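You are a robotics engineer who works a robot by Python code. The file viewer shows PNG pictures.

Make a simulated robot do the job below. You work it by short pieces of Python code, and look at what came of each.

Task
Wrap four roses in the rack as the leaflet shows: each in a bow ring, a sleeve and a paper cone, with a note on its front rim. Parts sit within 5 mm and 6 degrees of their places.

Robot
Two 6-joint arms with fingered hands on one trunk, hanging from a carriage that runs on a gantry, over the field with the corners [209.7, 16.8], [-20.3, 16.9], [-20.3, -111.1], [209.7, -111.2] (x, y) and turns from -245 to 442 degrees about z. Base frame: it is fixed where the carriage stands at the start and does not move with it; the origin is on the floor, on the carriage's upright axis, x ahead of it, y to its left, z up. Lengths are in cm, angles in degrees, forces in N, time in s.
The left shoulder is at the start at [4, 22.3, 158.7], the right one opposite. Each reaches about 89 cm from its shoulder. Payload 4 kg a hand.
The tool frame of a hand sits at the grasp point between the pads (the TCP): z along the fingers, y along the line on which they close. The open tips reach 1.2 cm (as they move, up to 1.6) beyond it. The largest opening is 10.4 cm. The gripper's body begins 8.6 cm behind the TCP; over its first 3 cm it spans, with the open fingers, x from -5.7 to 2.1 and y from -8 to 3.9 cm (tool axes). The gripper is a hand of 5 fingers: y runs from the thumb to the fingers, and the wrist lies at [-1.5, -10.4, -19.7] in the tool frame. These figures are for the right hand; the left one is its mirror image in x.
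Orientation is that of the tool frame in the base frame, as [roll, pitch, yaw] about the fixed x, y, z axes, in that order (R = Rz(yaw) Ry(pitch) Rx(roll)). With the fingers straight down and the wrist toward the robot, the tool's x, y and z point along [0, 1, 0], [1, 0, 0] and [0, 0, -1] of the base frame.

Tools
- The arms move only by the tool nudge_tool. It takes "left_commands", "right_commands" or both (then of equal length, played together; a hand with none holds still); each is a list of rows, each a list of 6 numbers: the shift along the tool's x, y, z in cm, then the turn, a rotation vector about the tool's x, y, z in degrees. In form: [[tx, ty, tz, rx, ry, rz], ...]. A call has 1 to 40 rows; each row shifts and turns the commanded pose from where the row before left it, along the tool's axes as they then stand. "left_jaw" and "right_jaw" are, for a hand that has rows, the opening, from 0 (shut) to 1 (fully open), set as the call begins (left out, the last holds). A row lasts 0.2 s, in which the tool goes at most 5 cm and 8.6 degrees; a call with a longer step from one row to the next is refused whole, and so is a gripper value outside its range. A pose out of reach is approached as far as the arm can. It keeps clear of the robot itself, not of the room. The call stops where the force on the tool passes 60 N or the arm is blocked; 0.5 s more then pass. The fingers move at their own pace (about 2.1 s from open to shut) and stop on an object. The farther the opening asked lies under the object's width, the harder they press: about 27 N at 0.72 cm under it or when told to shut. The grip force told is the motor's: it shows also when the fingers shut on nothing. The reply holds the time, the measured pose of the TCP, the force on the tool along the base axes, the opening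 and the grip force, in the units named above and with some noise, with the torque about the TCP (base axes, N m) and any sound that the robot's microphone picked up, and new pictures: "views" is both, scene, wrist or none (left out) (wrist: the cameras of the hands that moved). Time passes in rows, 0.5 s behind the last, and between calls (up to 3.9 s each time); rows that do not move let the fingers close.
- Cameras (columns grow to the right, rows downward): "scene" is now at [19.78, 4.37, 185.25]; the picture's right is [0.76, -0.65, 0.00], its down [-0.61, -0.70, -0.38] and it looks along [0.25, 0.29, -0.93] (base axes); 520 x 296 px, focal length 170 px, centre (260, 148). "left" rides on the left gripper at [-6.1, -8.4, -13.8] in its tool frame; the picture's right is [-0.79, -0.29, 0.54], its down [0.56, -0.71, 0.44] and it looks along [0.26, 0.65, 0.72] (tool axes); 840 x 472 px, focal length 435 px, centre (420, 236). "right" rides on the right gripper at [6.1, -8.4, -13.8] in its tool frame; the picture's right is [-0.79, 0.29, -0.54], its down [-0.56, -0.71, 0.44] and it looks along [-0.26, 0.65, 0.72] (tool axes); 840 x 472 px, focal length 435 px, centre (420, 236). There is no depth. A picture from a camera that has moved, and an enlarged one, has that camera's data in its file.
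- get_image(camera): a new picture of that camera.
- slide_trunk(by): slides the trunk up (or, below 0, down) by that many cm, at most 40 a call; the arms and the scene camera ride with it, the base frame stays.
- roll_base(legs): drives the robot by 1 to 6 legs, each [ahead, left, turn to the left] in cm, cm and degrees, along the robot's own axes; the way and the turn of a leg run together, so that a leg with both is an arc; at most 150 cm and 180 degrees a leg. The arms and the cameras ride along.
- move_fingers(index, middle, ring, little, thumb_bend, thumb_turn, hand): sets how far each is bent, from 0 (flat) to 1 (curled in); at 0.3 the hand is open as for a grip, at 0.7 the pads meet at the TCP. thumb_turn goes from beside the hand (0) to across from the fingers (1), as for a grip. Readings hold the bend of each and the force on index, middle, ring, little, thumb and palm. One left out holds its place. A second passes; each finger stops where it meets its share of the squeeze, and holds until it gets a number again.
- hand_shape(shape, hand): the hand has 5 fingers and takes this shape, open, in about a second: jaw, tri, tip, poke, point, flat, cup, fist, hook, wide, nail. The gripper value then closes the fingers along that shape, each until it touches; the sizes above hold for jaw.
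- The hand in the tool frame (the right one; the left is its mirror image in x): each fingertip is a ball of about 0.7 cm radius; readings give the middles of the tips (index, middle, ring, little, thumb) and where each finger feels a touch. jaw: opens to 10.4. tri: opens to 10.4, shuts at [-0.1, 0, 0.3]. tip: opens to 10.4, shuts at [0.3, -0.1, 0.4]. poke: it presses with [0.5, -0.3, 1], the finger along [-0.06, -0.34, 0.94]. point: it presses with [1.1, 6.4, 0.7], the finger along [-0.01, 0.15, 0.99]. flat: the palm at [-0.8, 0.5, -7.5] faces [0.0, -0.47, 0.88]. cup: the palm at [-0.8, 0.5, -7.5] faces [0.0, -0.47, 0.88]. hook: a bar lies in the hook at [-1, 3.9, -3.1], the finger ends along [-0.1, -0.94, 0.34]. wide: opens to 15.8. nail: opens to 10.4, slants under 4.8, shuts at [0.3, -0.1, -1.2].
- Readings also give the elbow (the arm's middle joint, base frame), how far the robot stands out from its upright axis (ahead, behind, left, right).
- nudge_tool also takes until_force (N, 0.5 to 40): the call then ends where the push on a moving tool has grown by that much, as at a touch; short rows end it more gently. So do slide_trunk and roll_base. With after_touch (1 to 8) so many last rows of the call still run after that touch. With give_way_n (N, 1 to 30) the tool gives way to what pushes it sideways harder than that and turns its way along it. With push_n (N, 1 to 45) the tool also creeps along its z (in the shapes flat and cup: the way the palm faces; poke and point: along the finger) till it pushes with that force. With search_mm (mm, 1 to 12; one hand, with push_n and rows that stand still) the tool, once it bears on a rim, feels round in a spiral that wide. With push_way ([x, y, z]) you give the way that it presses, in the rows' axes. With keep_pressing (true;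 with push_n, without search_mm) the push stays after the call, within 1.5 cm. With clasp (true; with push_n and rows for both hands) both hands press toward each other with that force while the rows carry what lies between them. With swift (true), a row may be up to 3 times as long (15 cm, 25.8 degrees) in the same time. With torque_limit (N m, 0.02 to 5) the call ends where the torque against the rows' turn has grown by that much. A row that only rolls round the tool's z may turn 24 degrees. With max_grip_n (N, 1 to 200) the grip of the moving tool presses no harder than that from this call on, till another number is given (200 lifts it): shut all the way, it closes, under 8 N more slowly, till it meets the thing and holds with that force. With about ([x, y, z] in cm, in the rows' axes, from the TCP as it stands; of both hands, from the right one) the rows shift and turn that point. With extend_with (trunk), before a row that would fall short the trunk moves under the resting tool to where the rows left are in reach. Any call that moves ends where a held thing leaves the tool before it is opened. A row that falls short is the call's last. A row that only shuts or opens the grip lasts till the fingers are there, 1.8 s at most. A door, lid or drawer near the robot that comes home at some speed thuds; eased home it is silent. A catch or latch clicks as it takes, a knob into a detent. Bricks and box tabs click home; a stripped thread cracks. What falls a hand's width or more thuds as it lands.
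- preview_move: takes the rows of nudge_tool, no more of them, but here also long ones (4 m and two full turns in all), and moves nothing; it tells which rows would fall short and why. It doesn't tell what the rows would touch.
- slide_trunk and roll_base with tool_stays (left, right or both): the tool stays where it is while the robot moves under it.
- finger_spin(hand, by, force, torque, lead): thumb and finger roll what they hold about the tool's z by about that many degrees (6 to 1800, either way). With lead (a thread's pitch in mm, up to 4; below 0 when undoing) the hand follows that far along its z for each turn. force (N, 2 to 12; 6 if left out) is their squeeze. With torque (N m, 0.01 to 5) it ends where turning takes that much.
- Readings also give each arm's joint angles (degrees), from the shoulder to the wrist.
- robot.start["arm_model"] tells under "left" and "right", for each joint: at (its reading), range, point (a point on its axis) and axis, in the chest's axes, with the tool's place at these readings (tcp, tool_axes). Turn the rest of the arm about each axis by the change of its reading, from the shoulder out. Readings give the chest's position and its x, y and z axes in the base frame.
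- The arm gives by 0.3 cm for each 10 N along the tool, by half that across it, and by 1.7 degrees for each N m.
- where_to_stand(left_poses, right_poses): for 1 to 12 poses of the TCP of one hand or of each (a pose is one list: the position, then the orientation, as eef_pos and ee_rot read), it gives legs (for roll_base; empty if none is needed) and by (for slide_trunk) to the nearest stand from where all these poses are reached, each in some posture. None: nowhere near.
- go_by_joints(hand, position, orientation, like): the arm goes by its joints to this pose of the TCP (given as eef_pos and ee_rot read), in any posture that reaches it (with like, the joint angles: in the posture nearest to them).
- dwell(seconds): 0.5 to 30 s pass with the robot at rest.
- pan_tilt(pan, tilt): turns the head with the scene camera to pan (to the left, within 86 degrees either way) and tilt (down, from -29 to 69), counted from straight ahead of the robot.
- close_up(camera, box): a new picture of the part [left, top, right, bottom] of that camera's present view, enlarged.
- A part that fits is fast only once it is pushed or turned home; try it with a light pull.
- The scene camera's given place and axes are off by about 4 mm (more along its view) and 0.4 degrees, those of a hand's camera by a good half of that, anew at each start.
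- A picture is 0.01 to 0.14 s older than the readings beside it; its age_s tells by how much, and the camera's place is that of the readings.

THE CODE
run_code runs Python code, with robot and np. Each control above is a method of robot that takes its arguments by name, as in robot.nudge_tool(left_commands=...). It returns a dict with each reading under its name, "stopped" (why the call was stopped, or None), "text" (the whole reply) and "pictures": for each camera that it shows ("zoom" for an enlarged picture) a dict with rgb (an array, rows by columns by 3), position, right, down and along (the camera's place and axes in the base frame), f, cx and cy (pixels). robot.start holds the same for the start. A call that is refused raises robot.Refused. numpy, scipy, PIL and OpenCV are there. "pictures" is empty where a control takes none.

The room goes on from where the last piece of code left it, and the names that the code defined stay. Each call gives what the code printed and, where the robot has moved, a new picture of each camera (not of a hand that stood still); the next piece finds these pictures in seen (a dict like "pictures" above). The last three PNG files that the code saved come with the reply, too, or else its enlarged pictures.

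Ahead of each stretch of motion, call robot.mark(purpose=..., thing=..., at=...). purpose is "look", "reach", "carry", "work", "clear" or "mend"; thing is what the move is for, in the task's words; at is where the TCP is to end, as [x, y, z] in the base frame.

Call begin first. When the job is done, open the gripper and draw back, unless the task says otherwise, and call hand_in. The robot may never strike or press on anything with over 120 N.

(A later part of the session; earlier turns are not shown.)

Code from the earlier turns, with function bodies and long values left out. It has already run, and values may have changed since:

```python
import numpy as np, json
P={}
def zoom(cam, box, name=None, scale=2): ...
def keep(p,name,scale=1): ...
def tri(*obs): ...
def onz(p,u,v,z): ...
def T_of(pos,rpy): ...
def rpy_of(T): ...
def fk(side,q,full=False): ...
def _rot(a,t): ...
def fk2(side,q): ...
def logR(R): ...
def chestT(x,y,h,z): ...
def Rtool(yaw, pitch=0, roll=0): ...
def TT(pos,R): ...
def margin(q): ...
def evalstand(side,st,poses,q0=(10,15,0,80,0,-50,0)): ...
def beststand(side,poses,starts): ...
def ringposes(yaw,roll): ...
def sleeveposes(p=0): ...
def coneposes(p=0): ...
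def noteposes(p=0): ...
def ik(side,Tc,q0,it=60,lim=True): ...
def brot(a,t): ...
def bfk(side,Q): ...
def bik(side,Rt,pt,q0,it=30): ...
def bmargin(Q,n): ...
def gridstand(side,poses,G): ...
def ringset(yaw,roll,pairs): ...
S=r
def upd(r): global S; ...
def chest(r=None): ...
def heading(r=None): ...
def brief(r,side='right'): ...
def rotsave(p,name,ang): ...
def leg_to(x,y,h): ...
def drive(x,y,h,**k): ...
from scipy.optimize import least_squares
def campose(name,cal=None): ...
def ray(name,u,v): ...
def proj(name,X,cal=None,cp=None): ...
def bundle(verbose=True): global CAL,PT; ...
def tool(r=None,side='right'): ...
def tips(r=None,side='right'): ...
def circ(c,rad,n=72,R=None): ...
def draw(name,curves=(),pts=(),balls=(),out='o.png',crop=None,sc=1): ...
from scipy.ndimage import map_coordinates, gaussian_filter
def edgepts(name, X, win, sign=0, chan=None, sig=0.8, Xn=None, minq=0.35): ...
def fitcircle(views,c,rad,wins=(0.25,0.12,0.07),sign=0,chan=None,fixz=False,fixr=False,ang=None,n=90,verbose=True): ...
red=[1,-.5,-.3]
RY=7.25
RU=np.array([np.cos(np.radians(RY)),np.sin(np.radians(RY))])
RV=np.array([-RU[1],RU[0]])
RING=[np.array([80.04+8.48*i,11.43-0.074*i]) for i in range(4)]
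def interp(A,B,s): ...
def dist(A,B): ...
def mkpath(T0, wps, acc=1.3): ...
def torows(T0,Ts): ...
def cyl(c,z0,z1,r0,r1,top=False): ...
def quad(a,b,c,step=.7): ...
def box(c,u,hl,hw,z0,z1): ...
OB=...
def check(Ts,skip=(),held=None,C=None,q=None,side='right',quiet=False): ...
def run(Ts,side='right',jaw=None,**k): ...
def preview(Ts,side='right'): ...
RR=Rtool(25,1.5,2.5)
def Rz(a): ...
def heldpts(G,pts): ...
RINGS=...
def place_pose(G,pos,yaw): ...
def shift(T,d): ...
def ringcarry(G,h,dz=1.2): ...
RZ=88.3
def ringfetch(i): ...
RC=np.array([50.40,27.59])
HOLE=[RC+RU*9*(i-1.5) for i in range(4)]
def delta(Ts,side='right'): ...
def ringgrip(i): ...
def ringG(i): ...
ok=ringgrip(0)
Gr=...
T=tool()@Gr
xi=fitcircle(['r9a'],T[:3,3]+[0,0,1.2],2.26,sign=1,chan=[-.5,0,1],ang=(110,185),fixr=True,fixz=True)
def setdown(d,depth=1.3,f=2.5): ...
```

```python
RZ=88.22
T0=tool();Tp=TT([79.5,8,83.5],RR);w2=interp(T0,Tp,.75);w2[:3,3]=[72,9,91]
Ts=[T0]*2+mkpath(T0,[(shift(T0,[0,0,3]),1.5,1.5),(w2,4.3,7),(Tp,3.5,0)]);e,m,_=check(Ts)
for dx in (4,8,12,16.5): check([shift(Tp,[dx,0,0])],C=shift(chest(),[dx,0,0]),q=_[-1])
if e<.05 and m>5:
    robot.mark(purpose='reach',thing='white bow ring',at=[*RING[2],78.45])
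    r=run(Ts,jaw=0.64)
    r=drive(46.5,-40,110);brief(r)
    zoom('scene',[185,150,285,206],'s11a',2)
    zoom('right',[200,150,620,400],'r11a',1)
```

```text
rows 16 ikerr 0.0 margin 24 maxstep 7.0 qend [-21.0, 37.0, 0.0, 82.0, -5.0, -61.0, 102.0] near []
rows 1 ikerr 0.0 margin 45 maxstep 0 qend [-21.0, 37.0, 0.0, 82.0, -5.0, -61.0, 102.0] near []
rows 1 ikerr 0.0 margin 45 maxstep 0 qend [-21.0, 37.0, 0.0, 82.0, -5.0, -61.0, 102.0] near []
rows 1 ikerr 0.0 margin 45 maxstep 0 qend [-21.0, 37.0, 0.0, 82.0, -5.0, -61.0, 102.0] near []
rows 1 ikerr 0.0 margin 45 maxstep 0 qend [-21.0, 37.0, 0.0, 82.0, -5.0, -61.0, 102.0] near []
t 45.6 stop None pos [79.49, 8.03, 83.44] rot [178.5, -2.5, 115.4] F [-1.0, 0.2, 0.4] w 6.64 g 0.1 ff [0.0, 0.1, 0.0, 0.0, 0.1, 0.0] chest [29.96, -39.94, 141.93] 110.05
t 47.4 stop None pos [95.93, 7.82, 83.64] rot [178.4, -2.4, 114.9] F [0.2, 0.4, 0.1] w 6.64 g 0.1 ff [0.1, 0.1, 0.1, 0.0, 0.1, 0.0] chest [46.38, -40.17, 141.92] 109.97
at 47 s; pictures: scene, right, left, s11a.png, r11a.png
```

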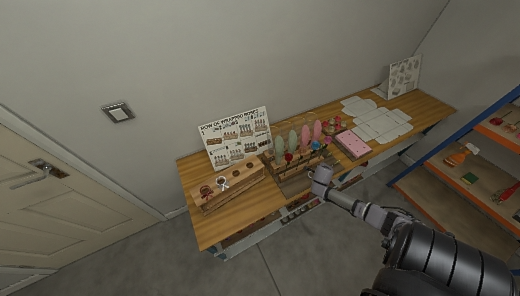

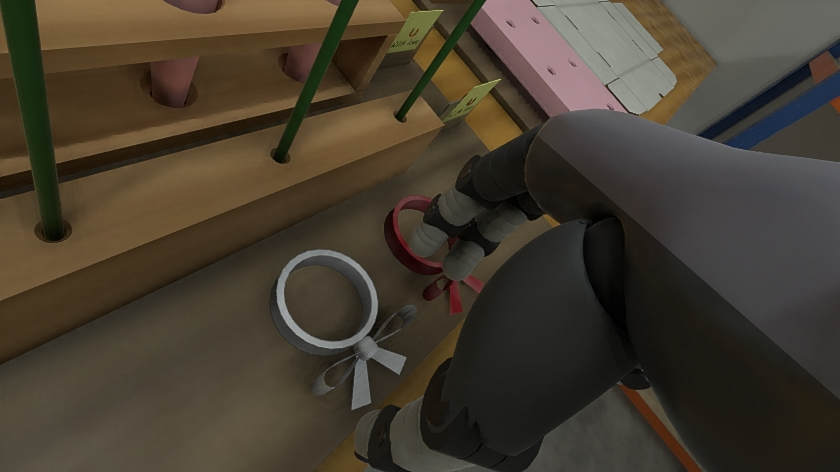

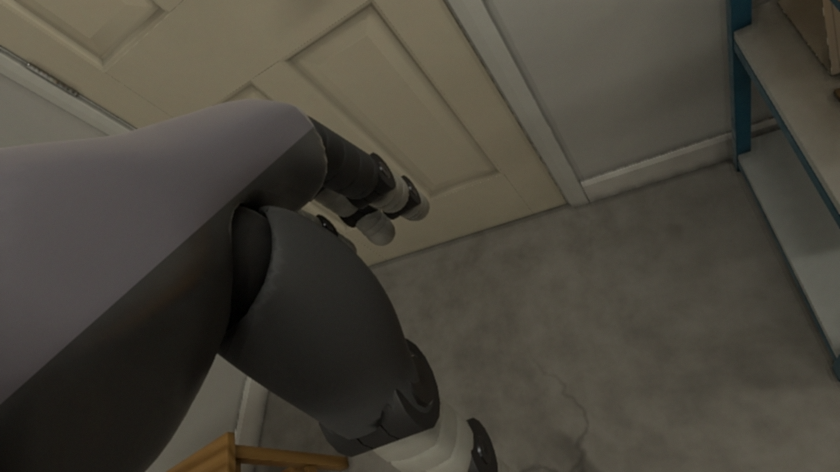

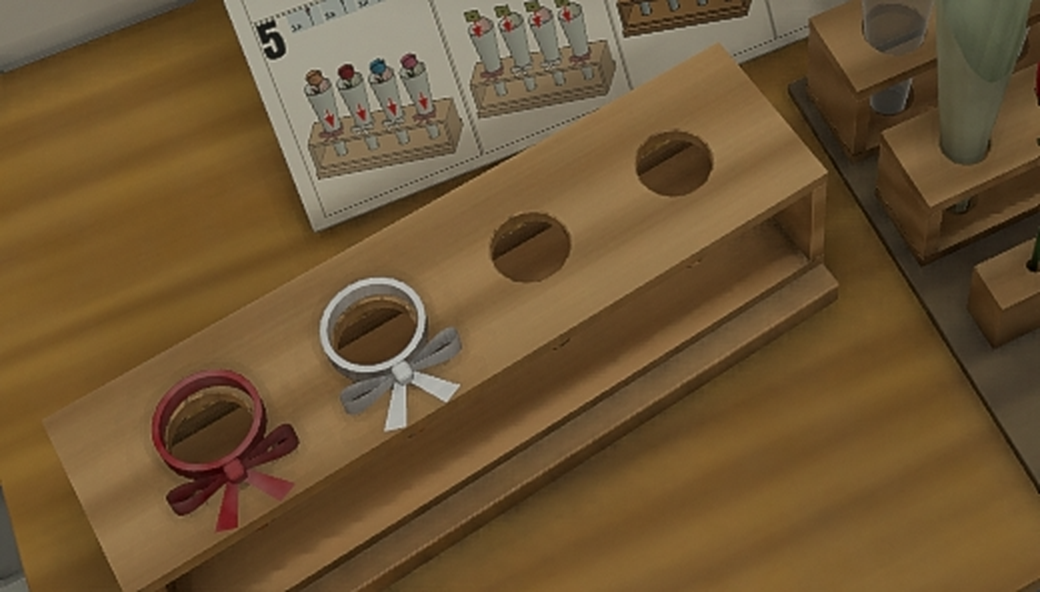

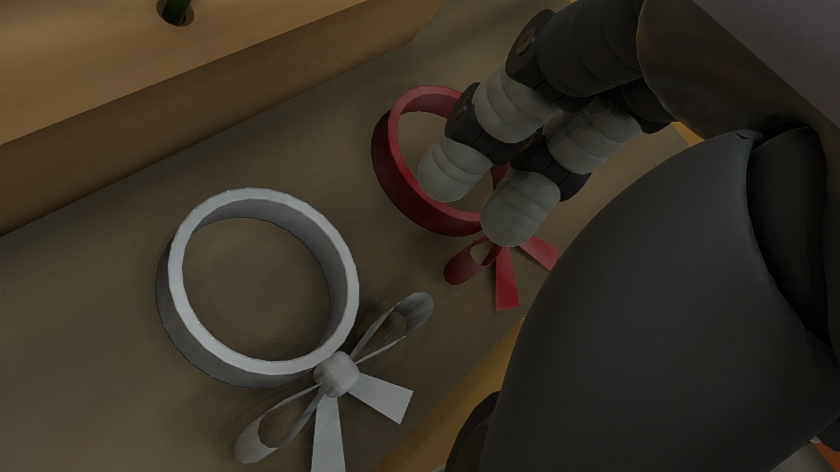

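```python
P['r11']=seen['right']
x=fitcircle(['r11a'],[*RING[2],78.4],2.26,sign=1,fixr=True,fixz=True);print(RING[2])
x=fitcircle(['s11a'],[*HOLE[1],RZ+1.2],2.6,sign=-1,chan=[-.5,0,1],ang=(10,170),fixr=True,fixz=True)
for i in (2,3): fitcircle(['s11a'],[*HOLE[i],RZ],2.1,sign=1,fixz=True);print(HOLE[i])
zoom('right',[360,0,520,135],'r11b',1)
zoom('scene',[305,130,365,185],'s11b',2)
```

```text
['r11a'] [97.12 11.29 78.4   2.26] n [90] med 0.18
[97.    11.282]
['s11a'] [46.02 27.15 89.42  2.6 ] n [90] med 0.22
['s11a'] [54.88 28.18 88.22  2.1 ] n [90] med 0.26
[54.86402227 28.15789536]
['s11a'] [63.79 29.34 88.22  2.1 ] n [90] med 0.28
[63.79206682 29.29368608]
at 47 s; pictures: r11b.png, s11b.png
```

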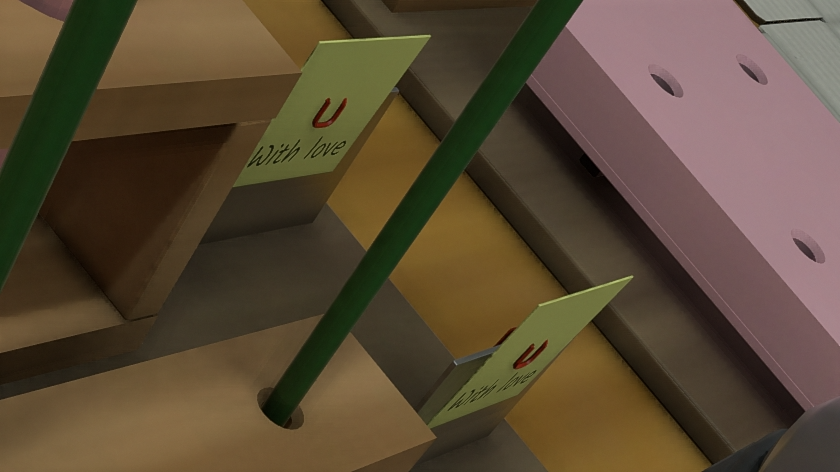

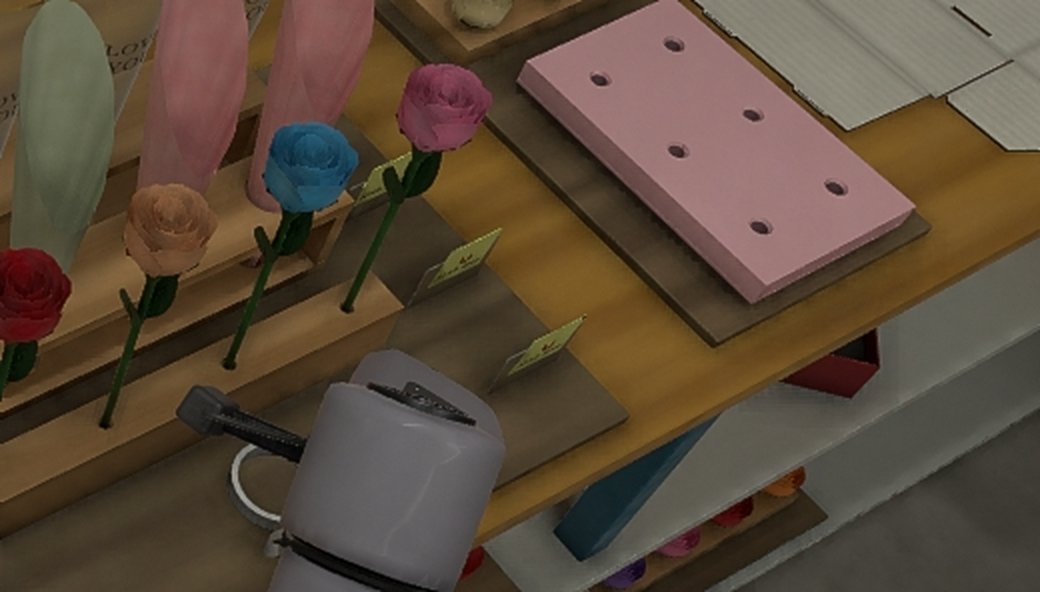

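```python
CMD={'right':tool(),'left':tool(side='left')}
def run(Ts,side='right',jaw=None,**k):
    a={side+'_commands':torows(CMD[side],Ts)}
    if jaw is not None: a[side+'_jaw']=jaw
    r=upd(robot.nudge_tool(**a,**k));brief(r,side)
    M=tool(side=side)
    if r['stopped'] or 'push_n' in k or 'give_way_n' in k: CMD[side]=M
    else:
        CMD[side]=Ts[-1];print('   err',np.round(M[:3,3]-Ts[-1][:3,3],2),np.round(np.degrees(logR(M[:3,:3]@Ts[-1][:3,:3].T)),1))
    return r
def preview(Ts,side='right'):
    print(robot.preview_move(**{side+'_commands':torows(CMD[side],Ts)})['text'][:300])
def drive(x,y,h,**k):
    C0=chest();r=upd(robot.roll_base(legs=[leg_to(x,y,h)],**k))
    for s in CMD: CMD[s]=tool(side=s) if k else chest()@np.linalg.inv(C0)@CMD[s]
    brief(r);print('   err',np.round(tool()[:3,3]-CMD['right'][:3,3],2));return r
def cur(side='right'): return CMD[side].copy()
def ringgrip(i):
    Tg=TT([*RING[i],78.45],RR)
    r=run(mkpath(cur(),[(shift(Tg,[0,0,1.8]),2,1.2),(Tg,.7,0)]))
    print(np.round(tips()[[0,1,4]],2))
    r=run([cur()]*4,jaw=0.3,max_grip_n=5);print(r['right_touch'])
    ff=r['right_finger forces'];return ff[4]>2 and min(ff[:2])>.5 and 4<r['right_width']<5
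def ringcarry(G,h,dz=1.0):
    T0=cur();Te=place_pose(G,[*HOLE[h],RZ+dz],RY);p0=T0[:3,3]
    w1=shift(T0,[0,-.3,3.0]);w2=interp(T0,Te,.3);w2[:3,3]=[min(p0[0]-9,75),9,p0[2]+13]
    w3=shift(Te,[1.2,-2.0,2.8])
    return mkpath(T0,[(w1,1.5,2),(w2,4,7),(w3,4.3,3),(Te,1.5,0)])
RING[2]=np.array([97.1,11.29]);RING[3]=np.array([105.58,11.21])
ok=ringgrip(2)
if ok:
    Gr=ringG(2);print(np.round(Gr[:3,3],2))
    Ts=ringcarry(Gr,2);e,m,_=check(Ts,held=heldpts(Gr,RINGS))
    if e<.05 and m>5:
        robot.mark(purpose='carry',thing='white bow ring',at=shift(Ts[-1],[0,0,-1.0])[:3,3].tolist())
        r=run(Ts);print(r['right_touch'])
        zoom('right',[230,190,570,470],'r12a',1)
        T=tool()@Gr;print(T[:3,3],HOLE[2])
        xo=fitcircle(['r12a'],T[:3,3]+[0,0,1.2],2.6,sign=-1,chan=[-.5,0,1],ang=(30,120),fixr=True,fixz=True)
        xi=fitcircle(['r12a'],T[:3,3]+[0,0,1.2],2.26,sign=1,chan=[-.5,0,1],ang=(110,185),fixr=True,fixz=True)
        xh=fitcircle(['r12a'],[*HOLE[2],RZ],2.1,wins=(.12,.06),sign=1,ang=(-10,90),fixr=True,fixz=True)
```

```text
t 48.9 stop None pos [97.2, 11.34, 78.37] rot [178.4, -2.4, 114.9] F [-0.1, -0.3, 0.7] w 6.64 g 0.1 ff [0.1, 0.0, 0.0, 0.0, 0.1, 0.0] chest [46.42, -40.18, 141.92] 109.97
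   err [ 0.1   0.05 -0.08] [-0.  -0.1 -0.1]
[[100.46  13.86  78.18]
 [101.21  12.08  78.03]
 [ 93.44   9.59  77.91]]
t 50.6 stop None pos [97.31, 11.29, 78.35] rot [178.4, -2.4, 114.9] F [0.5, 0.9, 0.5] w 4.53 g 5.1 ff [2.6, 2.1, 0.0, 0.1, 4.9, 0.1] chest [46.42, -40.18, 141.92] 109.97
   err [ 0.21  0.   -0.1 ] [-0.  -0.1 -0.1]
[[0.82, 2.44, 0.45], [-0.8, 2.41, 0.39], None, None, [-0.04, -2.54, 0.28]]
[-0.07  0.03  1.2 ]
rows 17 ikerr 0.0 margin 17 maxstep 10.0 qend [35.0, -6.0, 0.0, 42.0, -45.0, -73.0, 93.0] near [((1.1, 16, 11), ('held', 'rack')), ((1.5, 0, 19), ('hand', 'rosestand')), ((1.7, 3, 0), ('hand', 'rose0')), ((1.8, 0, 2), ('held', 'rosestand')), ((1.9, 1, 0), ('hand', 'rose1'))]
t 54.5 stop None pos [55.13, 28.26, 90.16] rot [178.4, -2.2, 122.5] F [-0.8, 1.2, 0.8] w 4.54 g 4.8 ff [2.8, 1.8, 0.0, 0.1, 4.7, 0.1] chest [46.42, -40.19, 141.92] 109.97
   err [ 0.33  0.12 -0.26] [-0.2 -0.1 -0.1]
[[0.78, 2.35, 0.41], [-0.69, 2.34, 0.37], None, None, [0.07, -2.61, 0.28]]
[55.19927307 28.27743971 88.96007127] [54.86402227 28.15789536]
['r12a'] [55.02 28.23 90.16  2.6 ] n [62] med 0.24
['r12a'] [55.02 28.22 90.16  2.26] n [90] med 0.28
['r12a'] [54.89 28.17 88.22  2.1 ] n [63] med 0.27
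at 54 s; pictures: scene, right, r12a.png
```

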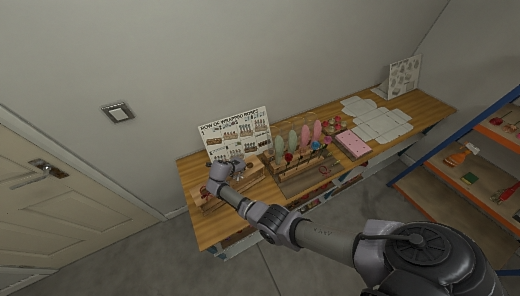

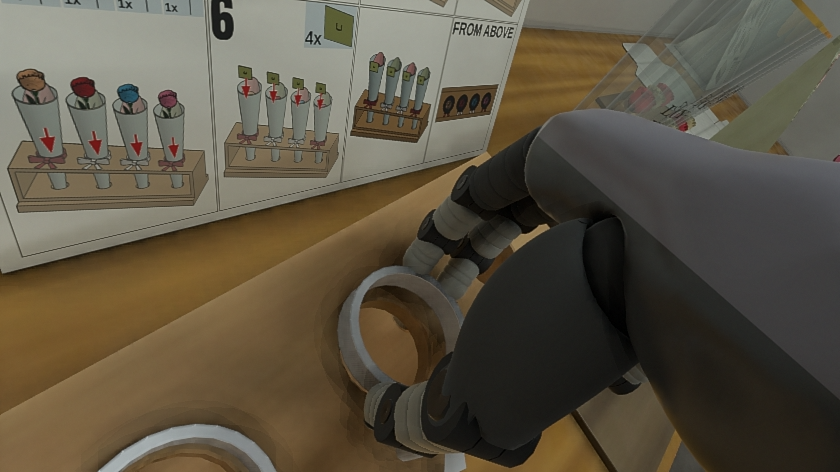

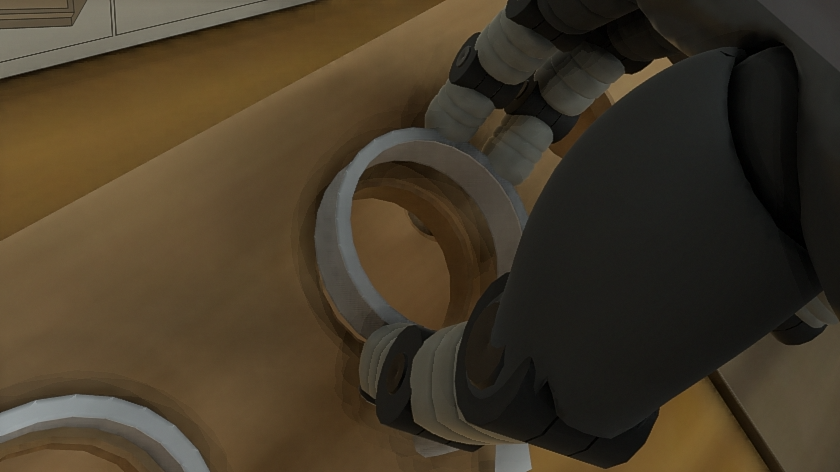

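```python
def camT(p):
    R=np.column_stack([p['right'],p['down'],p['along']]);u,_,vt=np.linalg.svd(R);return TT(p['position'],u@vt)
print(np.round((np.linalg.inv(tool())@camT(P['r12a']))[:3,3],2),np.round((np.linalg.inv(tool(robot.start))@camT(P['r0']))[:3,3],2))
def setdown(d,depth=1.3,f=2.5):
    T0=cur();d=np.r_[d,0]
    return run(mkpath(T0,[(shift(T0,d+[0,0,-depth*.45]),.5,.3),(shift(T0,d+[0,0,-depth]),.35,0)]),until_force=f)
r=setdown([-.12,-.05],1.1);print(np.round((tool()@Gr)[:3,3],2))
p=zoom('right',[230,190,570,470],'r13a',1)
print(np.round((np.linalg.inv(tool())@camT(p))[:3,3],2))
xi=fitcircle(['r13a'],[*HOLE[2],RZ+1.2],2.26,sign=1,chan=[-.5,0,1],ang=(110,185),fixr=True,fixz=True)
def ringfetch(i):
    T0=cur();Tg=TT([*RING[i],78.5],RR)
    w1=shift(T0,[0,0,3.0]);w2=interp(T0,Tg,.55);w2[:3,3]=[73,7.5,92];w3=shift(Tg,[-4,-3.5,7])
    return [T0]*2+mkpath(T0,[(w1,1.5,1.5),(w2,4.3,7),(w3,4.3,4),(shift(Tg,[0,0,1.8]),2.5,1.2),(Tg,.7,0)])
Ts=ringfetch(3);e,m,_=check(Ts)
if e<.05 and m>5 and np.linalg.norm(xi[:2]-HOLE[2])<.3:
    robot.mark(purpose='reach',thing='red bow ring',at=[*RING[3],78.45])
    r=run(Ts,jaw=0.64);print(np.round(tips()[[0,1,4]],2))
    p=zoom('right',[230,190,570,470],'r14a',1)
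    print(np.round((np.linalg.inv(tool())@camT(p))[:3,3],2))
    x=fitcircle(['r14a'],[*RING[3],78.4],2.6,sign=-1,chan=red,ang=(-10,130),fixr=True,fixz=True)
```

```text
[  6.16  -8.56 -13.85] [  6.1   -8.28 -13.88]
t 55.4 stop None pos [54.88, 28.26, 89.37] rot [178.4, -2.3, 122.6] F [-0.8, -0.1, 2.2] w 4.48 g 4.9 ff [2.6, 1.9, 0.1, 0.0, 4.7, 0.0] chest [46.42, -40.17, 141.93] 109.97
   err [0.2  0.17 0.05] [-0.1 -0.1 -0. ]
[54.95 28.28 88.17]
[  6.3   -8.48 -13.83]
['r13a'] [54.73 28.29 89.42  2.26] n [90] med 0.27
rows 23 ikerr 0.01 margin 17 maxstep 11.0 qend [-2.0, 37.0, 0.0, 43.0, -3.0, -37.0, 91.0] near [((1.2, 22, 19), ('hand', 'rosestand')), ((1.9, 20, 0), ('hand', 'rose2'))]
t 61.6 stop None pos [105.77, 11.17, 78.32] rot [178.7, -2.5, 115.2] F [1.1, -0.2, 0.6] w 6.76 g 0.1 ff [0.0, 0.1, 0.0, 0.1, 0.0, 0.0] chest [46.41, -40.17, 141.92] 109.97
   err [ 0.19 -0.04 -0.18] [-0.1  0.2  0.2]
[[109.09  13.73  78.04]
 [109.78  12.01  77.98]
 [102.06   9.52  77.94]]
[  6.07  -8.31 -13.89]
['r14a'] [105.75  11.02  78.4    2.6 ] n [90] med 0.3
at 62 s; pictures: scene, right, r13a.png, r14a.png
```

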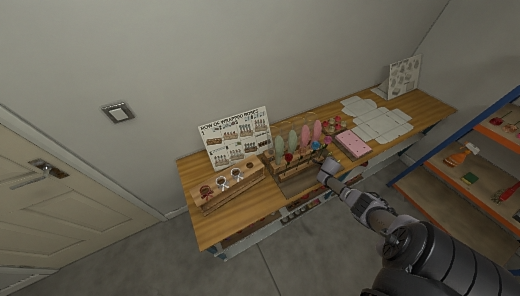

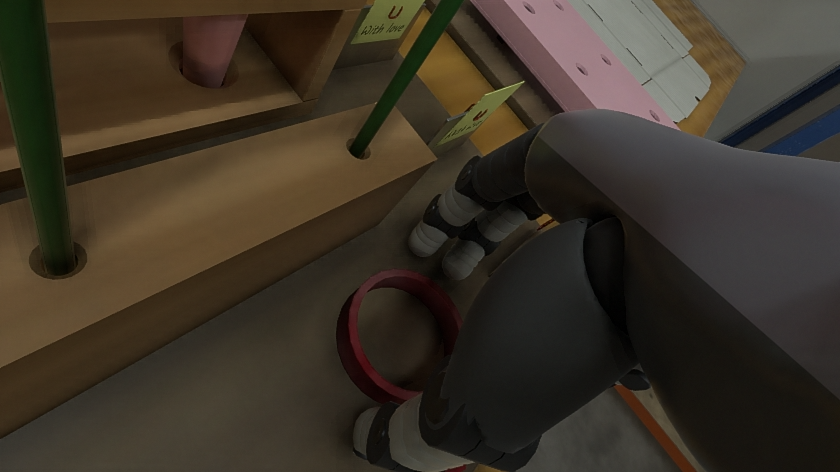

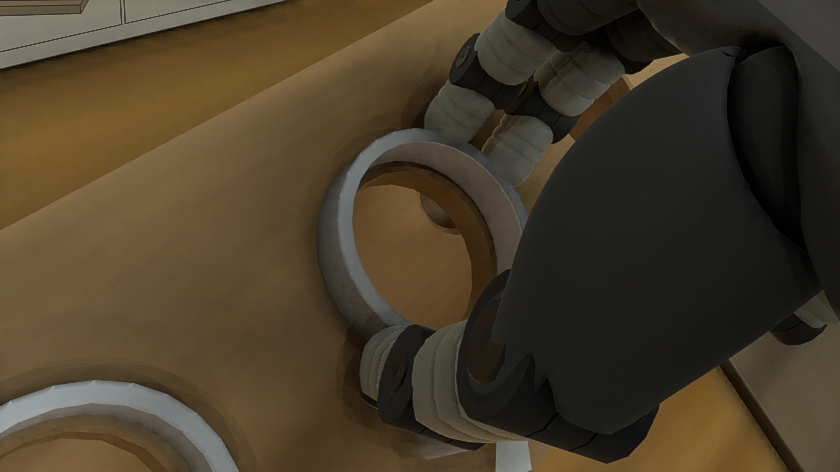

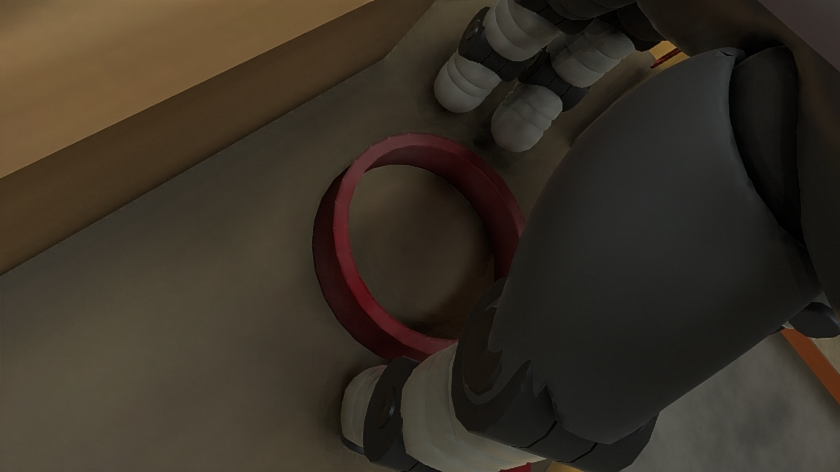

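```python
zoom('right',[400,60,550,160],'r14b',1);P['r14']=seen['right']
r=run([cur()]*4,jaw=0.3,max_grip_n=5);print(r['right_touch'])
ff=r['right_finger forces'];ok=ff[4]>2 and min(ff[:2])>.5 and 4<r['right_width']<5
def ringcarry(G,h,dz=1.0):
    T0=cur();Te=place_pose(G,[*HOLE[h],RZ+dz],RY);p0=T0[:3,3]
    w1=shift(T0,[-.3,-.8,3.0]);w1b=shift(T0,[-7,-4,7]);w2=interp(T0,Te,.5);w2[:3,3]=[71,8.5,p0[2]+14]
    w3=shift(Te,[.5,-2.0,2.8])
    return mkpath(T0,[(w1,1.5,2),(w1b,3.5,4),(w2,4.3,9),(w3,4.3,3),(Te,1.5,0)])
if ok:
    Gr=ringG(3);print(np.round(Gr[:3,3],2))
    Ts=ringcarry(Gr,3);e,m,_=check(Ts,held=heldpts(Gr,RINGS))
    if e<.05 and m>5:
        robot.mark(purpose='carry',thing='red bow ring',at=shift(Ts[-1],[0,0,-1.0])[:3,3].tolist())
        r=run(Ts);print(r['right_touch'])
        zoom('right',[230,190,570,470],'r15a',1)
        T=tool()@Gr;print(T[:3,3],HOLE[3])
        xo=fitcircle(['r15a'],T[:3,3]+[0,0,1.2],2.6,sign=-1,chan=[1,-1.2,0],ang=(20,110),fixr=True,fixz=True)
        xi=fitcircle(['r15a'],T[:3,3]+[0,0,1.2],2.26,sign=1,chan=[1,-1.2,0],ang=(120,185),fixr=True,fixz=True)
        xh=fitcircle(['r15a'],[*HOLE[3],RZ],2.1,wins=(.12,.06),sign=1,ang=(-10,90),fixr=True,fixz=True)
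```

```text
t 63.3 stop None pos [105.77, 11.17, 78.34] rot [178.7, -2.5, 115.2] F [-0.7, 0.6, -0.2] w 4.51 g 4.8 ff [2.5, 1.9, 0.1, 0.1, 4.6, 0.0] chest [46.42, -40.18, 141.92] 109.97
   err [ 0.19 -0.04 -0.16] [-0.1  0.2  0.2]
[[0.78, 2.37, 0.43], [-0.75, 2.3, 0.44], None, None, [0.01, -2.57, 0.29]]
[-0.07  0.01  1.19]
rows 18 ikerr 0.01 margin 26 maxstep 11.0 qend [31.0, 3.0, 0.0, 50.0, -36.0, -72.0, 86.0] near [((1.1, 17, 10), ('held', 'rack')), ((1.7, 0, 19), ('hand', 'rosestand'))]
t 67.4 stop None pos [63.87, 29.36, 90.36] rot [178.8, -2.3, 123.0] F [-0.1, 0.1, 0.9] w 4.51 g 5.2 ff [2.8, 1.9, 0.1, 0.1, 4.6, 0.0] chest [46.42, -40.18, 141.92] 109.97
   err [ 0.12  0.07 -0.05] [-0.2 -0.   0.1]
[[0.76, 2.49, 0.37], [-0.7, 2.25, 0.41], None, None, [0.04, -2.65, 0.3]]
[63.91064541 29.36075242 89.17000586] [63.79206682 29.29368608]
['r15a'] [63.93 29.29 90.37  2.6 ] n [75] med 0.2
['r15a'] [63.97 29.31 90.37  2.26] n [90] med 0.28
['r15a'] [63.86 29.21 88.22  2.1 ] n [64] med 0.49
at 67 s; pictures: scene, right, r14b.png, r15a.png
```

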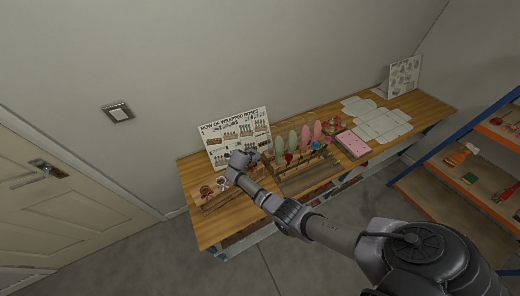

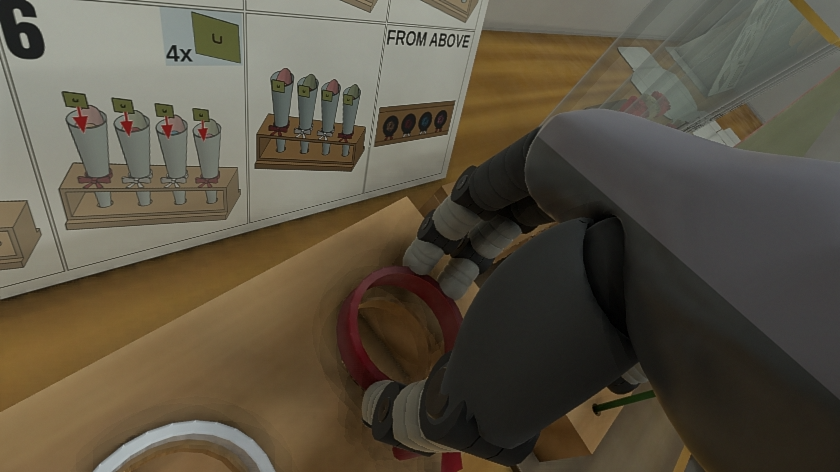

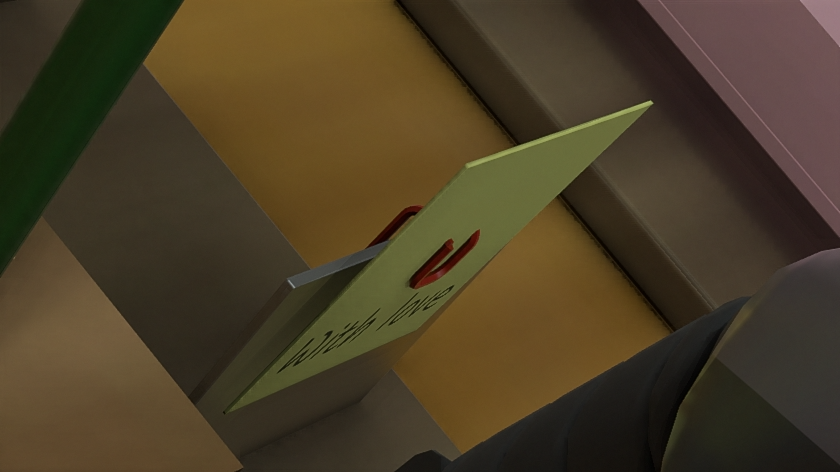

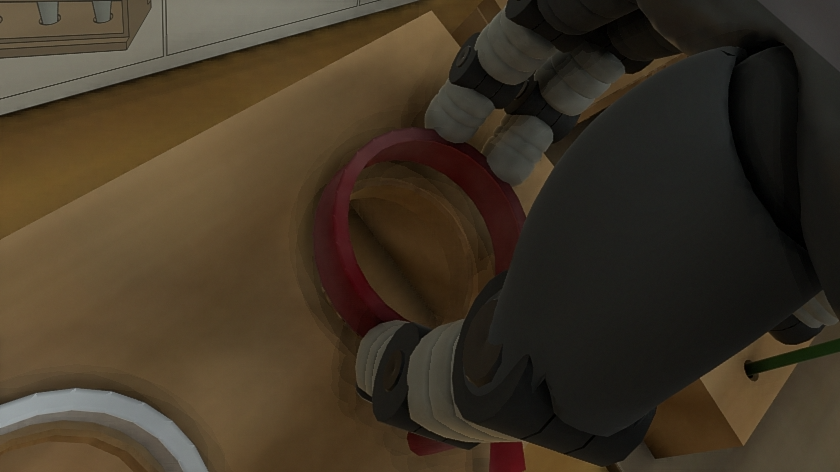

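```python
r=setdown([-.09,-.08],1.25);print(np.round((tool()@Gr)[:3,3],2))
zoom('scene',[262,108,348,157],'s16a',2)
gold=[.6,.5,-1.1]
def ridgepts(name,X,win,chan):
    im=P[name]['rgb'].astype(float);g=gaussian_filter(im@np.array(chan),1.0)
    uv=proj(name,X);t=np.gradient(uv,axis=0);n=np.c_[t[:,1],-t[:,0]];n/=np.linalg.norm(n,axis=1)[:,None]
    s=np.arange(-win,win+.01,.25);pp=uv[:,None]+s[None,:,None]*n[:,None]
    ok=(pp[...,0].min(1)>1)&(pp[...,1].min(1)>1)&(pp[...,0].max(1)<g.shape[1]-2)&(pp[...,1].max(1)<g.shape[0]-2)
    v=map_coordinates(g-gaussian_filter(g,4),[pp[...,1]-.5,pp[...,0]-.5],order=3,mode='nearest');k=v.argmax(1);q=v.max(1);ok&=(k>0)&(k<len(s)-1)
    if ok.sum()==0: return np.zeros(0,int),np.zeros((0,2)),np.zeros((0,2))
    ok&=q>.45*np.median(q[ok]);i=np.where(ok)[0];return i,pp[i,k[i]],n[i]
def fitrim(views,c,rad,wins=(.7,.35,.2),fixz=False,fixr=False,ang=None,chan=(.7,.6,-.6),n=120):
    x=np.r_[c,rad].astype(float);x0=x.copy();a=np.linspace(0,2*np.pi,n,endpoint=False) if ang is None else np.radians(np.linspace(*ang,n))
    C=lambda x:x[:3]+np.c_[x[3]*np.cos(a),x[3]*np.sin(a),0*a]
    for w in wins:
        E=[]
        for v in views:
            px=P[v]['f']/np.linalg.norm(campose(v)[0]-x[:3]);E.append((v,*ridgepts(v,C(x),max(2,w*px),chan),px,campose(v)))
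        res=lambda x:np.concatenate([((proj(v,C(x)[i],cp=cp)-pt)*nn).sum(1)/px/.05 for v,i,pt,nn,px,cp in E]+[[(x[2]-x0[2])*(1e4 if fixz else .3),(x[3]-x0[3])*(1e4 if fixr else .3)]])
        s=least_squares(res,x,loss='cauchy');x=s.x
    print(views,np.round(x,2),[len(e[1]) for e in E],round(float(np.median(np.abs(s.fun))),2));return x
print(tri(('s0e',248,285),('l0a',182,207),('s1e',268,121)),tri(('s0e',520,79),('s1e',908,224)))
```

```text
t 68.9 stop stopped in row 4 (right hand): the force on the tool changed by as much as was asked; the commanded pose now lies on the row's line, as far along as the tool got pos [63.78, 29.33, 89.46] rot [178.8, -2.5, 122.9] F [0.5, -1.2, 1.7] w 4.45 g 5.1 ff [2.8, 2.1, 0.0, 0.0, 5.3, 0.0] chest [46.43, -40.18, 141.92] 109.97
[63.82 29.33 88.27]
(array([ 80.33,  33.54, 103.89]), [0.13, 0.14, 0.06]) (array([106.95,  33.84, 102.8 ]), [0.03, 0.03])
at 69 s; pictures: scene, right, s16a.png
```

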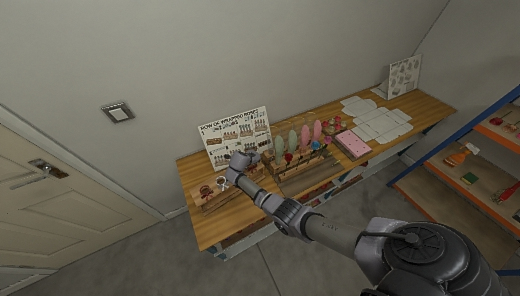

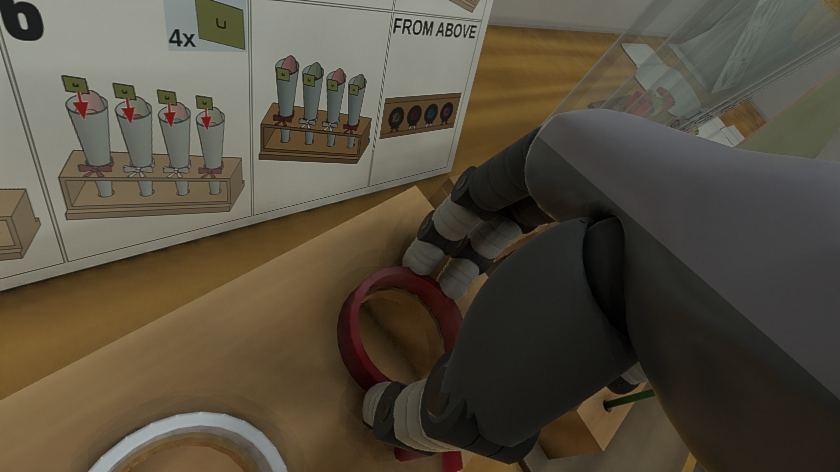

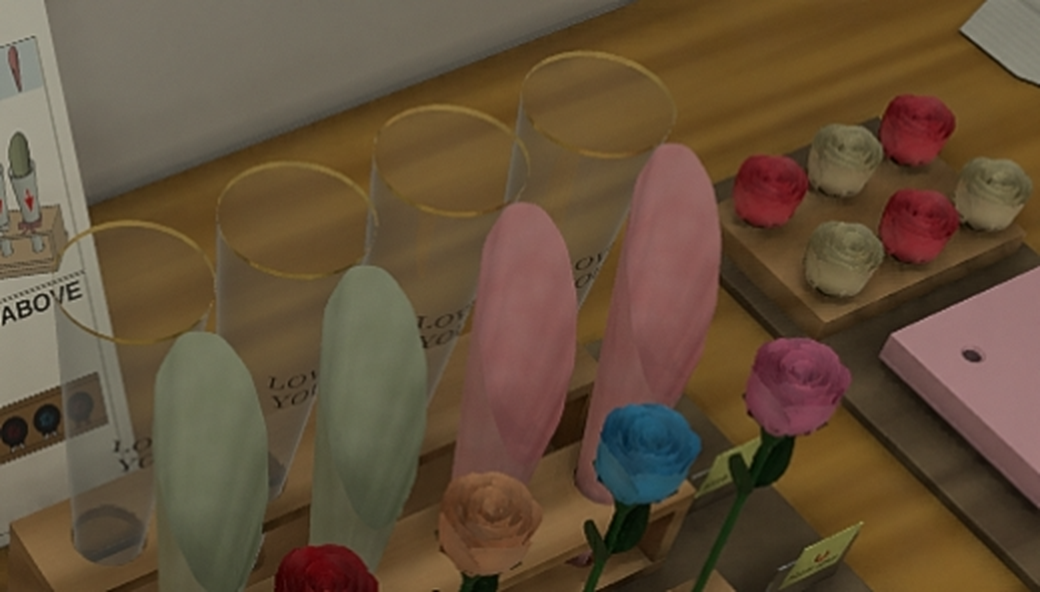

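```python
SR=[]
for i in range(4):
    SR.append(fitrim(['s0e','s1e','s16a']+(['l0a'] if i<3 else []),[80.4+8.55*i,33.5-.07*i,103.7],3.9))
draw('s16a',curves=[circ(x[:3],x[3]) for x in SR],out='a.png');draw('l0a',curves=[circ(x[:3],x[3]) for x in SR],out='b.png',crop=[0,0,420,472],sc=2)
print('stand hole',tri(('s0e',183,448),('l0a',333,395),('s16a',108,535),('s1e',43,238),('s3b',153,33)))
print('leaflet TR',tri(('s0e',82,35),('s1a',962,157)),'TL',tri(('s1a',191,31),('s11',199,126)) if 's11' in P else onz('s1a',191,31,104))
```

```text
['s0e', 's1e', 's16a', 'l0a'] [ 80.27  33.48 104.01   3.59] [82, 88, 89, 97] 0.32
['s0e', 's1e', 's16a', 'l0a'] [ 88.76  33.41 104.01   3.59] [78, 83, 88, 116] 0.33
['s0e', 's1e', 's16a', 'l0a'] [ 97.33  33.39 103.92   3.59] [71, 84, 77, 62] 0.35
['s0e', 's1e', 's16a'] [105.83  33.33 103.92   3.59] [81, 84, 62] 0.25
stand hole (array([80.14, 33.45, 85.34]), [0.07, 0.11, 0.03, 0.03, 0.1])
leaflet TR (array([ 87.63,  55.57, 102.6 ]), [0.05, 0.05]) TL [ 45.46  55.75 104.  ]
at 69 s; pictures: a.png, b.png
```

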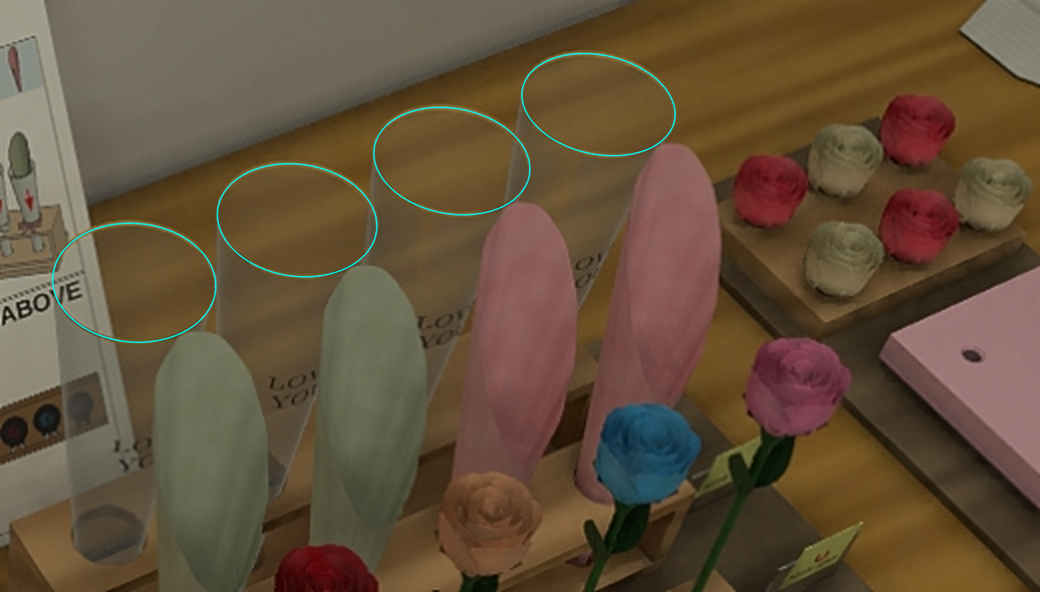

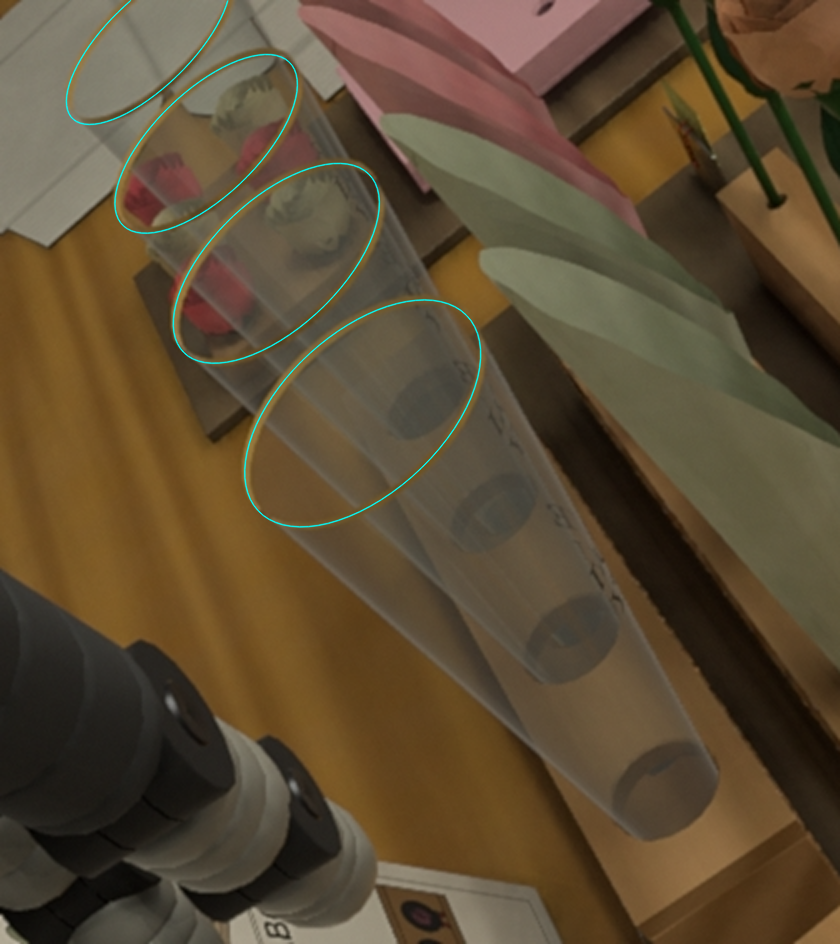

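```python
SLV=[np.array([80.25+8.5*i,33.48-.06*i]) for i in range(4)]
OB['leaflet']=quad([45.4,41.8,76.6],[87.3,41.2,76.6],[45.5,56,102.7])
for i in range(4): OB['slv%d'%i]=cyl(SLV[i],85,104.1,1.65,3.6)
def slvpose(c,az,z=102.8,pitch=-3,roll=0,rad=3.45):
    return TT([c[0]+rad*np.cos(np.radians(az)),c[1]+rad*np.sin(np.radians(az)),z],Rtool(az,pitch,roll))
def slvset(az,ids):
    ps=[]
    for i in ids: ps+=[slvpose(SLV[i],az,116.5),slvpose(HOLE[i],az+7.75),slvpose(SLV[i],az),slvpose(HOLE[i],az+7.75,116.5)]
    return ps
G=np.array([[x,y,h,z] for x in range(30,71,4) for y in range(-48,-19,4) for h in (90,100,110,120) for z in range(136,163,6)],float)
for az in (90,105):
  for ids in ([0,1,2,3],[0,1],[2,3]):
    M=gridstand('right',slvset(az,ids),G);o=np.argsort(-M)[:4];print(az,ids,[(G[i].astype(int).tolist(),round(M[i])) for i in o])
  print([round(evalstand('right',[46.4,-40.2,110,142],slvset(az,[i]))[0]) for i in range(4)])
```

```text
90 [0, 1, 2, 3] [([58, -40, 120, 142], 7), ([62, -40, 120, 142], 5), ([62, -40, 120, 136], 5), ([58, -36, 120, 154], 5)]
90 [0, 1] [([46, -40, 120, 148], 17), ([50, -44, 120, 142], 17), ([50, -44, 120, 136], 16), ([46, -44, 120, 136], 14)]
90 [2, 3] [([66, -44, 120, 142], 20), ([66, -44, 120, 136], 19), ([62, -40, 120, 148], 17), ([66, -40, 120, 148], 17)]
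[6, 15, -33, -38]
105 [0, 1, 2, 3] [([58, -40, 120, 142], 8), ([58, -40, 120, 136], 8), ([62, -40, 120, 142], 6), ([62, -40, 120, 136], 6)]
105 [0, 1] [([46, -40, 120, 148], 17), ([50, -44, 120, 142], 17), ([50, -44, 120, 136], 16), ([50, -40, 120, 148], 15)]
105 [2, 3] [([66, -40, 120, 148], 19), ([66, -44, 120, 136], 19), ([70, -44, 120, 142], 18), ([70, -44, 120, 136], 18)]
[7, 17, -34, -39]
at 69 s; pictures: none, as the robot has not moved
```

```python
AZ=100
for i in range(4): OB['ring%d'%i]=np.vstack([cyl(HOLE[i],RZ,RZ+1.2,2.6,2.6),box(HOLE[i]-RV*3.3,RU,3.2,.5,RZ,RZ+1.8)])
T0=cur();Tp=slvpose(SLV[0],AZ,108.5)
w2=interp(T0,Tp,.6);w2[:3,3]=[67,33,108]
Ts=[T0]*2+mkpath(T0,[(shift(T0,[0,0,4]),1.5,2),(w2,4.3,8),(Tp,3.5,0)]);e,m,Q=check(Ts,skip=['ring3']);preview(Ts)
if e<.05 and m>5:
    robot.mark(purpose='reach',thing='sleeve',at=slvpose(SLV[0],AZ)[:3,3].tolist())
    r=run(Ts,jaw=0.6)
    P['r17']=robot.get_image(camera='right')['pictures']['right']
    zoom('scene',[185,150,285,206],'s17a',2)
```

```text
rows 16 ikerr 0.01 margin 25 maxstep 10.0 qend [40.0, 35.0, 0.0, 65.0, 31.0, -74.0, -5.0] near []
every row is in reach
right fingertips at the last pose, as now bent (base frame): [[78.3, 39.5, 107.9], [80.1, 39.8, 107.9], [82.3, 37.2, 114.9], [83.9, 37.2, 115.4], [80.1, 33.7, 108.3]]
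t 73.6 stop None pos [79.55, 36.83, 108.45] rot [-177.2, 0.0, -169.9] F [0.1, 0.2, 0.4] w 6.36 g 0.1 ff [0.1, 0.0, 0.0, 0.1, 0.1, 0.0] chest [46.41, -40.18, 141.92] 109.97
   err [-0.1  -0.05 -0.05] [0.2 0.  0.1]
at 74 s; pictures: scene, right, s17a.png
```

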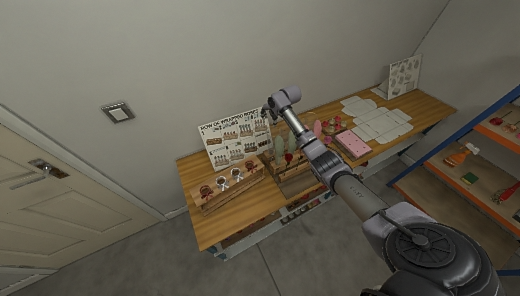

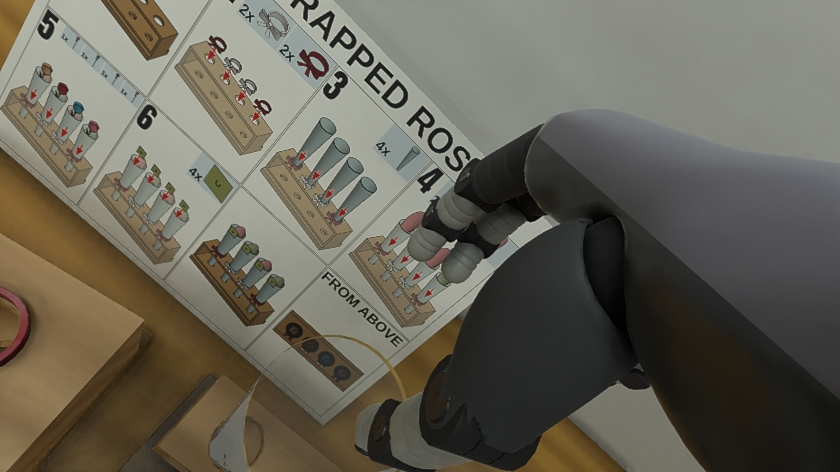

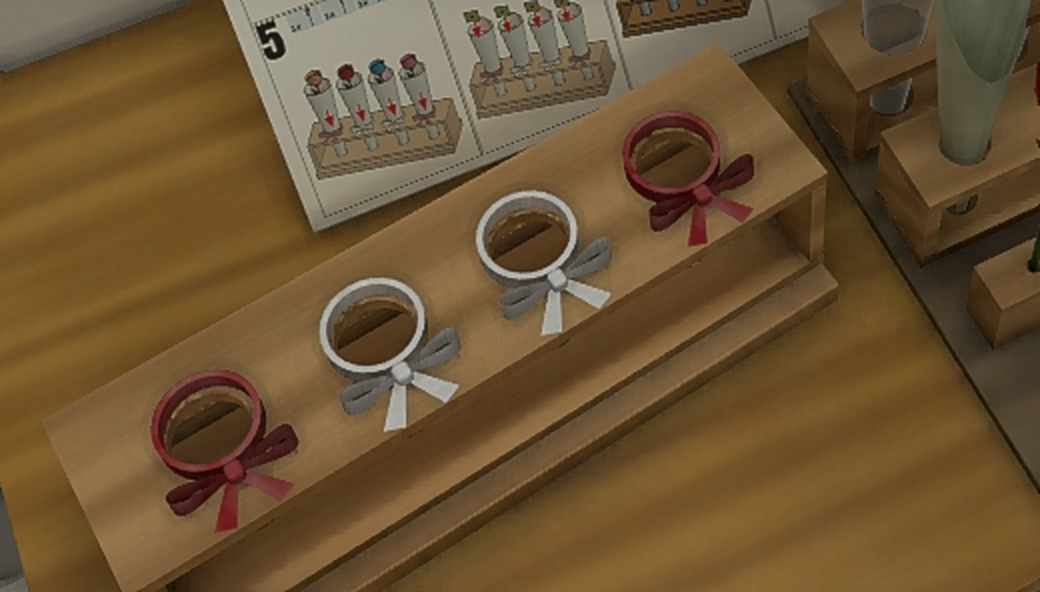

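```python
for i in range(4):
    x=fitcircle(['s17a'],[*HOLE[i],RZ+1.2],2.6,sign=-1,chan=[-.5,0,1] if i in(1,2) else [1,-1.5,0],ang=(10,170),fixr=True,fixz=True,verbose=False);print(i,np.round(x[:2]-HOLE[i],2))
for a,b in [((216,530),(294,482)),((385,430),(460,385)),((540,334),(612,294)),((687,244),(754,208))]:
    A,B=onz('s17a',*a,RZ+.05),onz('s17a',*b,RZ+.05);print(round(np.degrees(np.arctan2(*(B-A)[[1,0]])),1))
zoom('right',[170,290,490,470],'r17a',1)
draw('r17a',curves=[circ([*SLV[0],104.0],3.59),circ([*SLV[0]+[-.1,0],85.3],1.75)],out='a.png')
```

```text
0 [0.18 0.18]
1 [0.07 0.12]
2 [-0.    0.15]
3 [-0.07  0.13]
8.0
7.1
4.9
4.2
at 74 s; pictures: r17a.png, a.png
```

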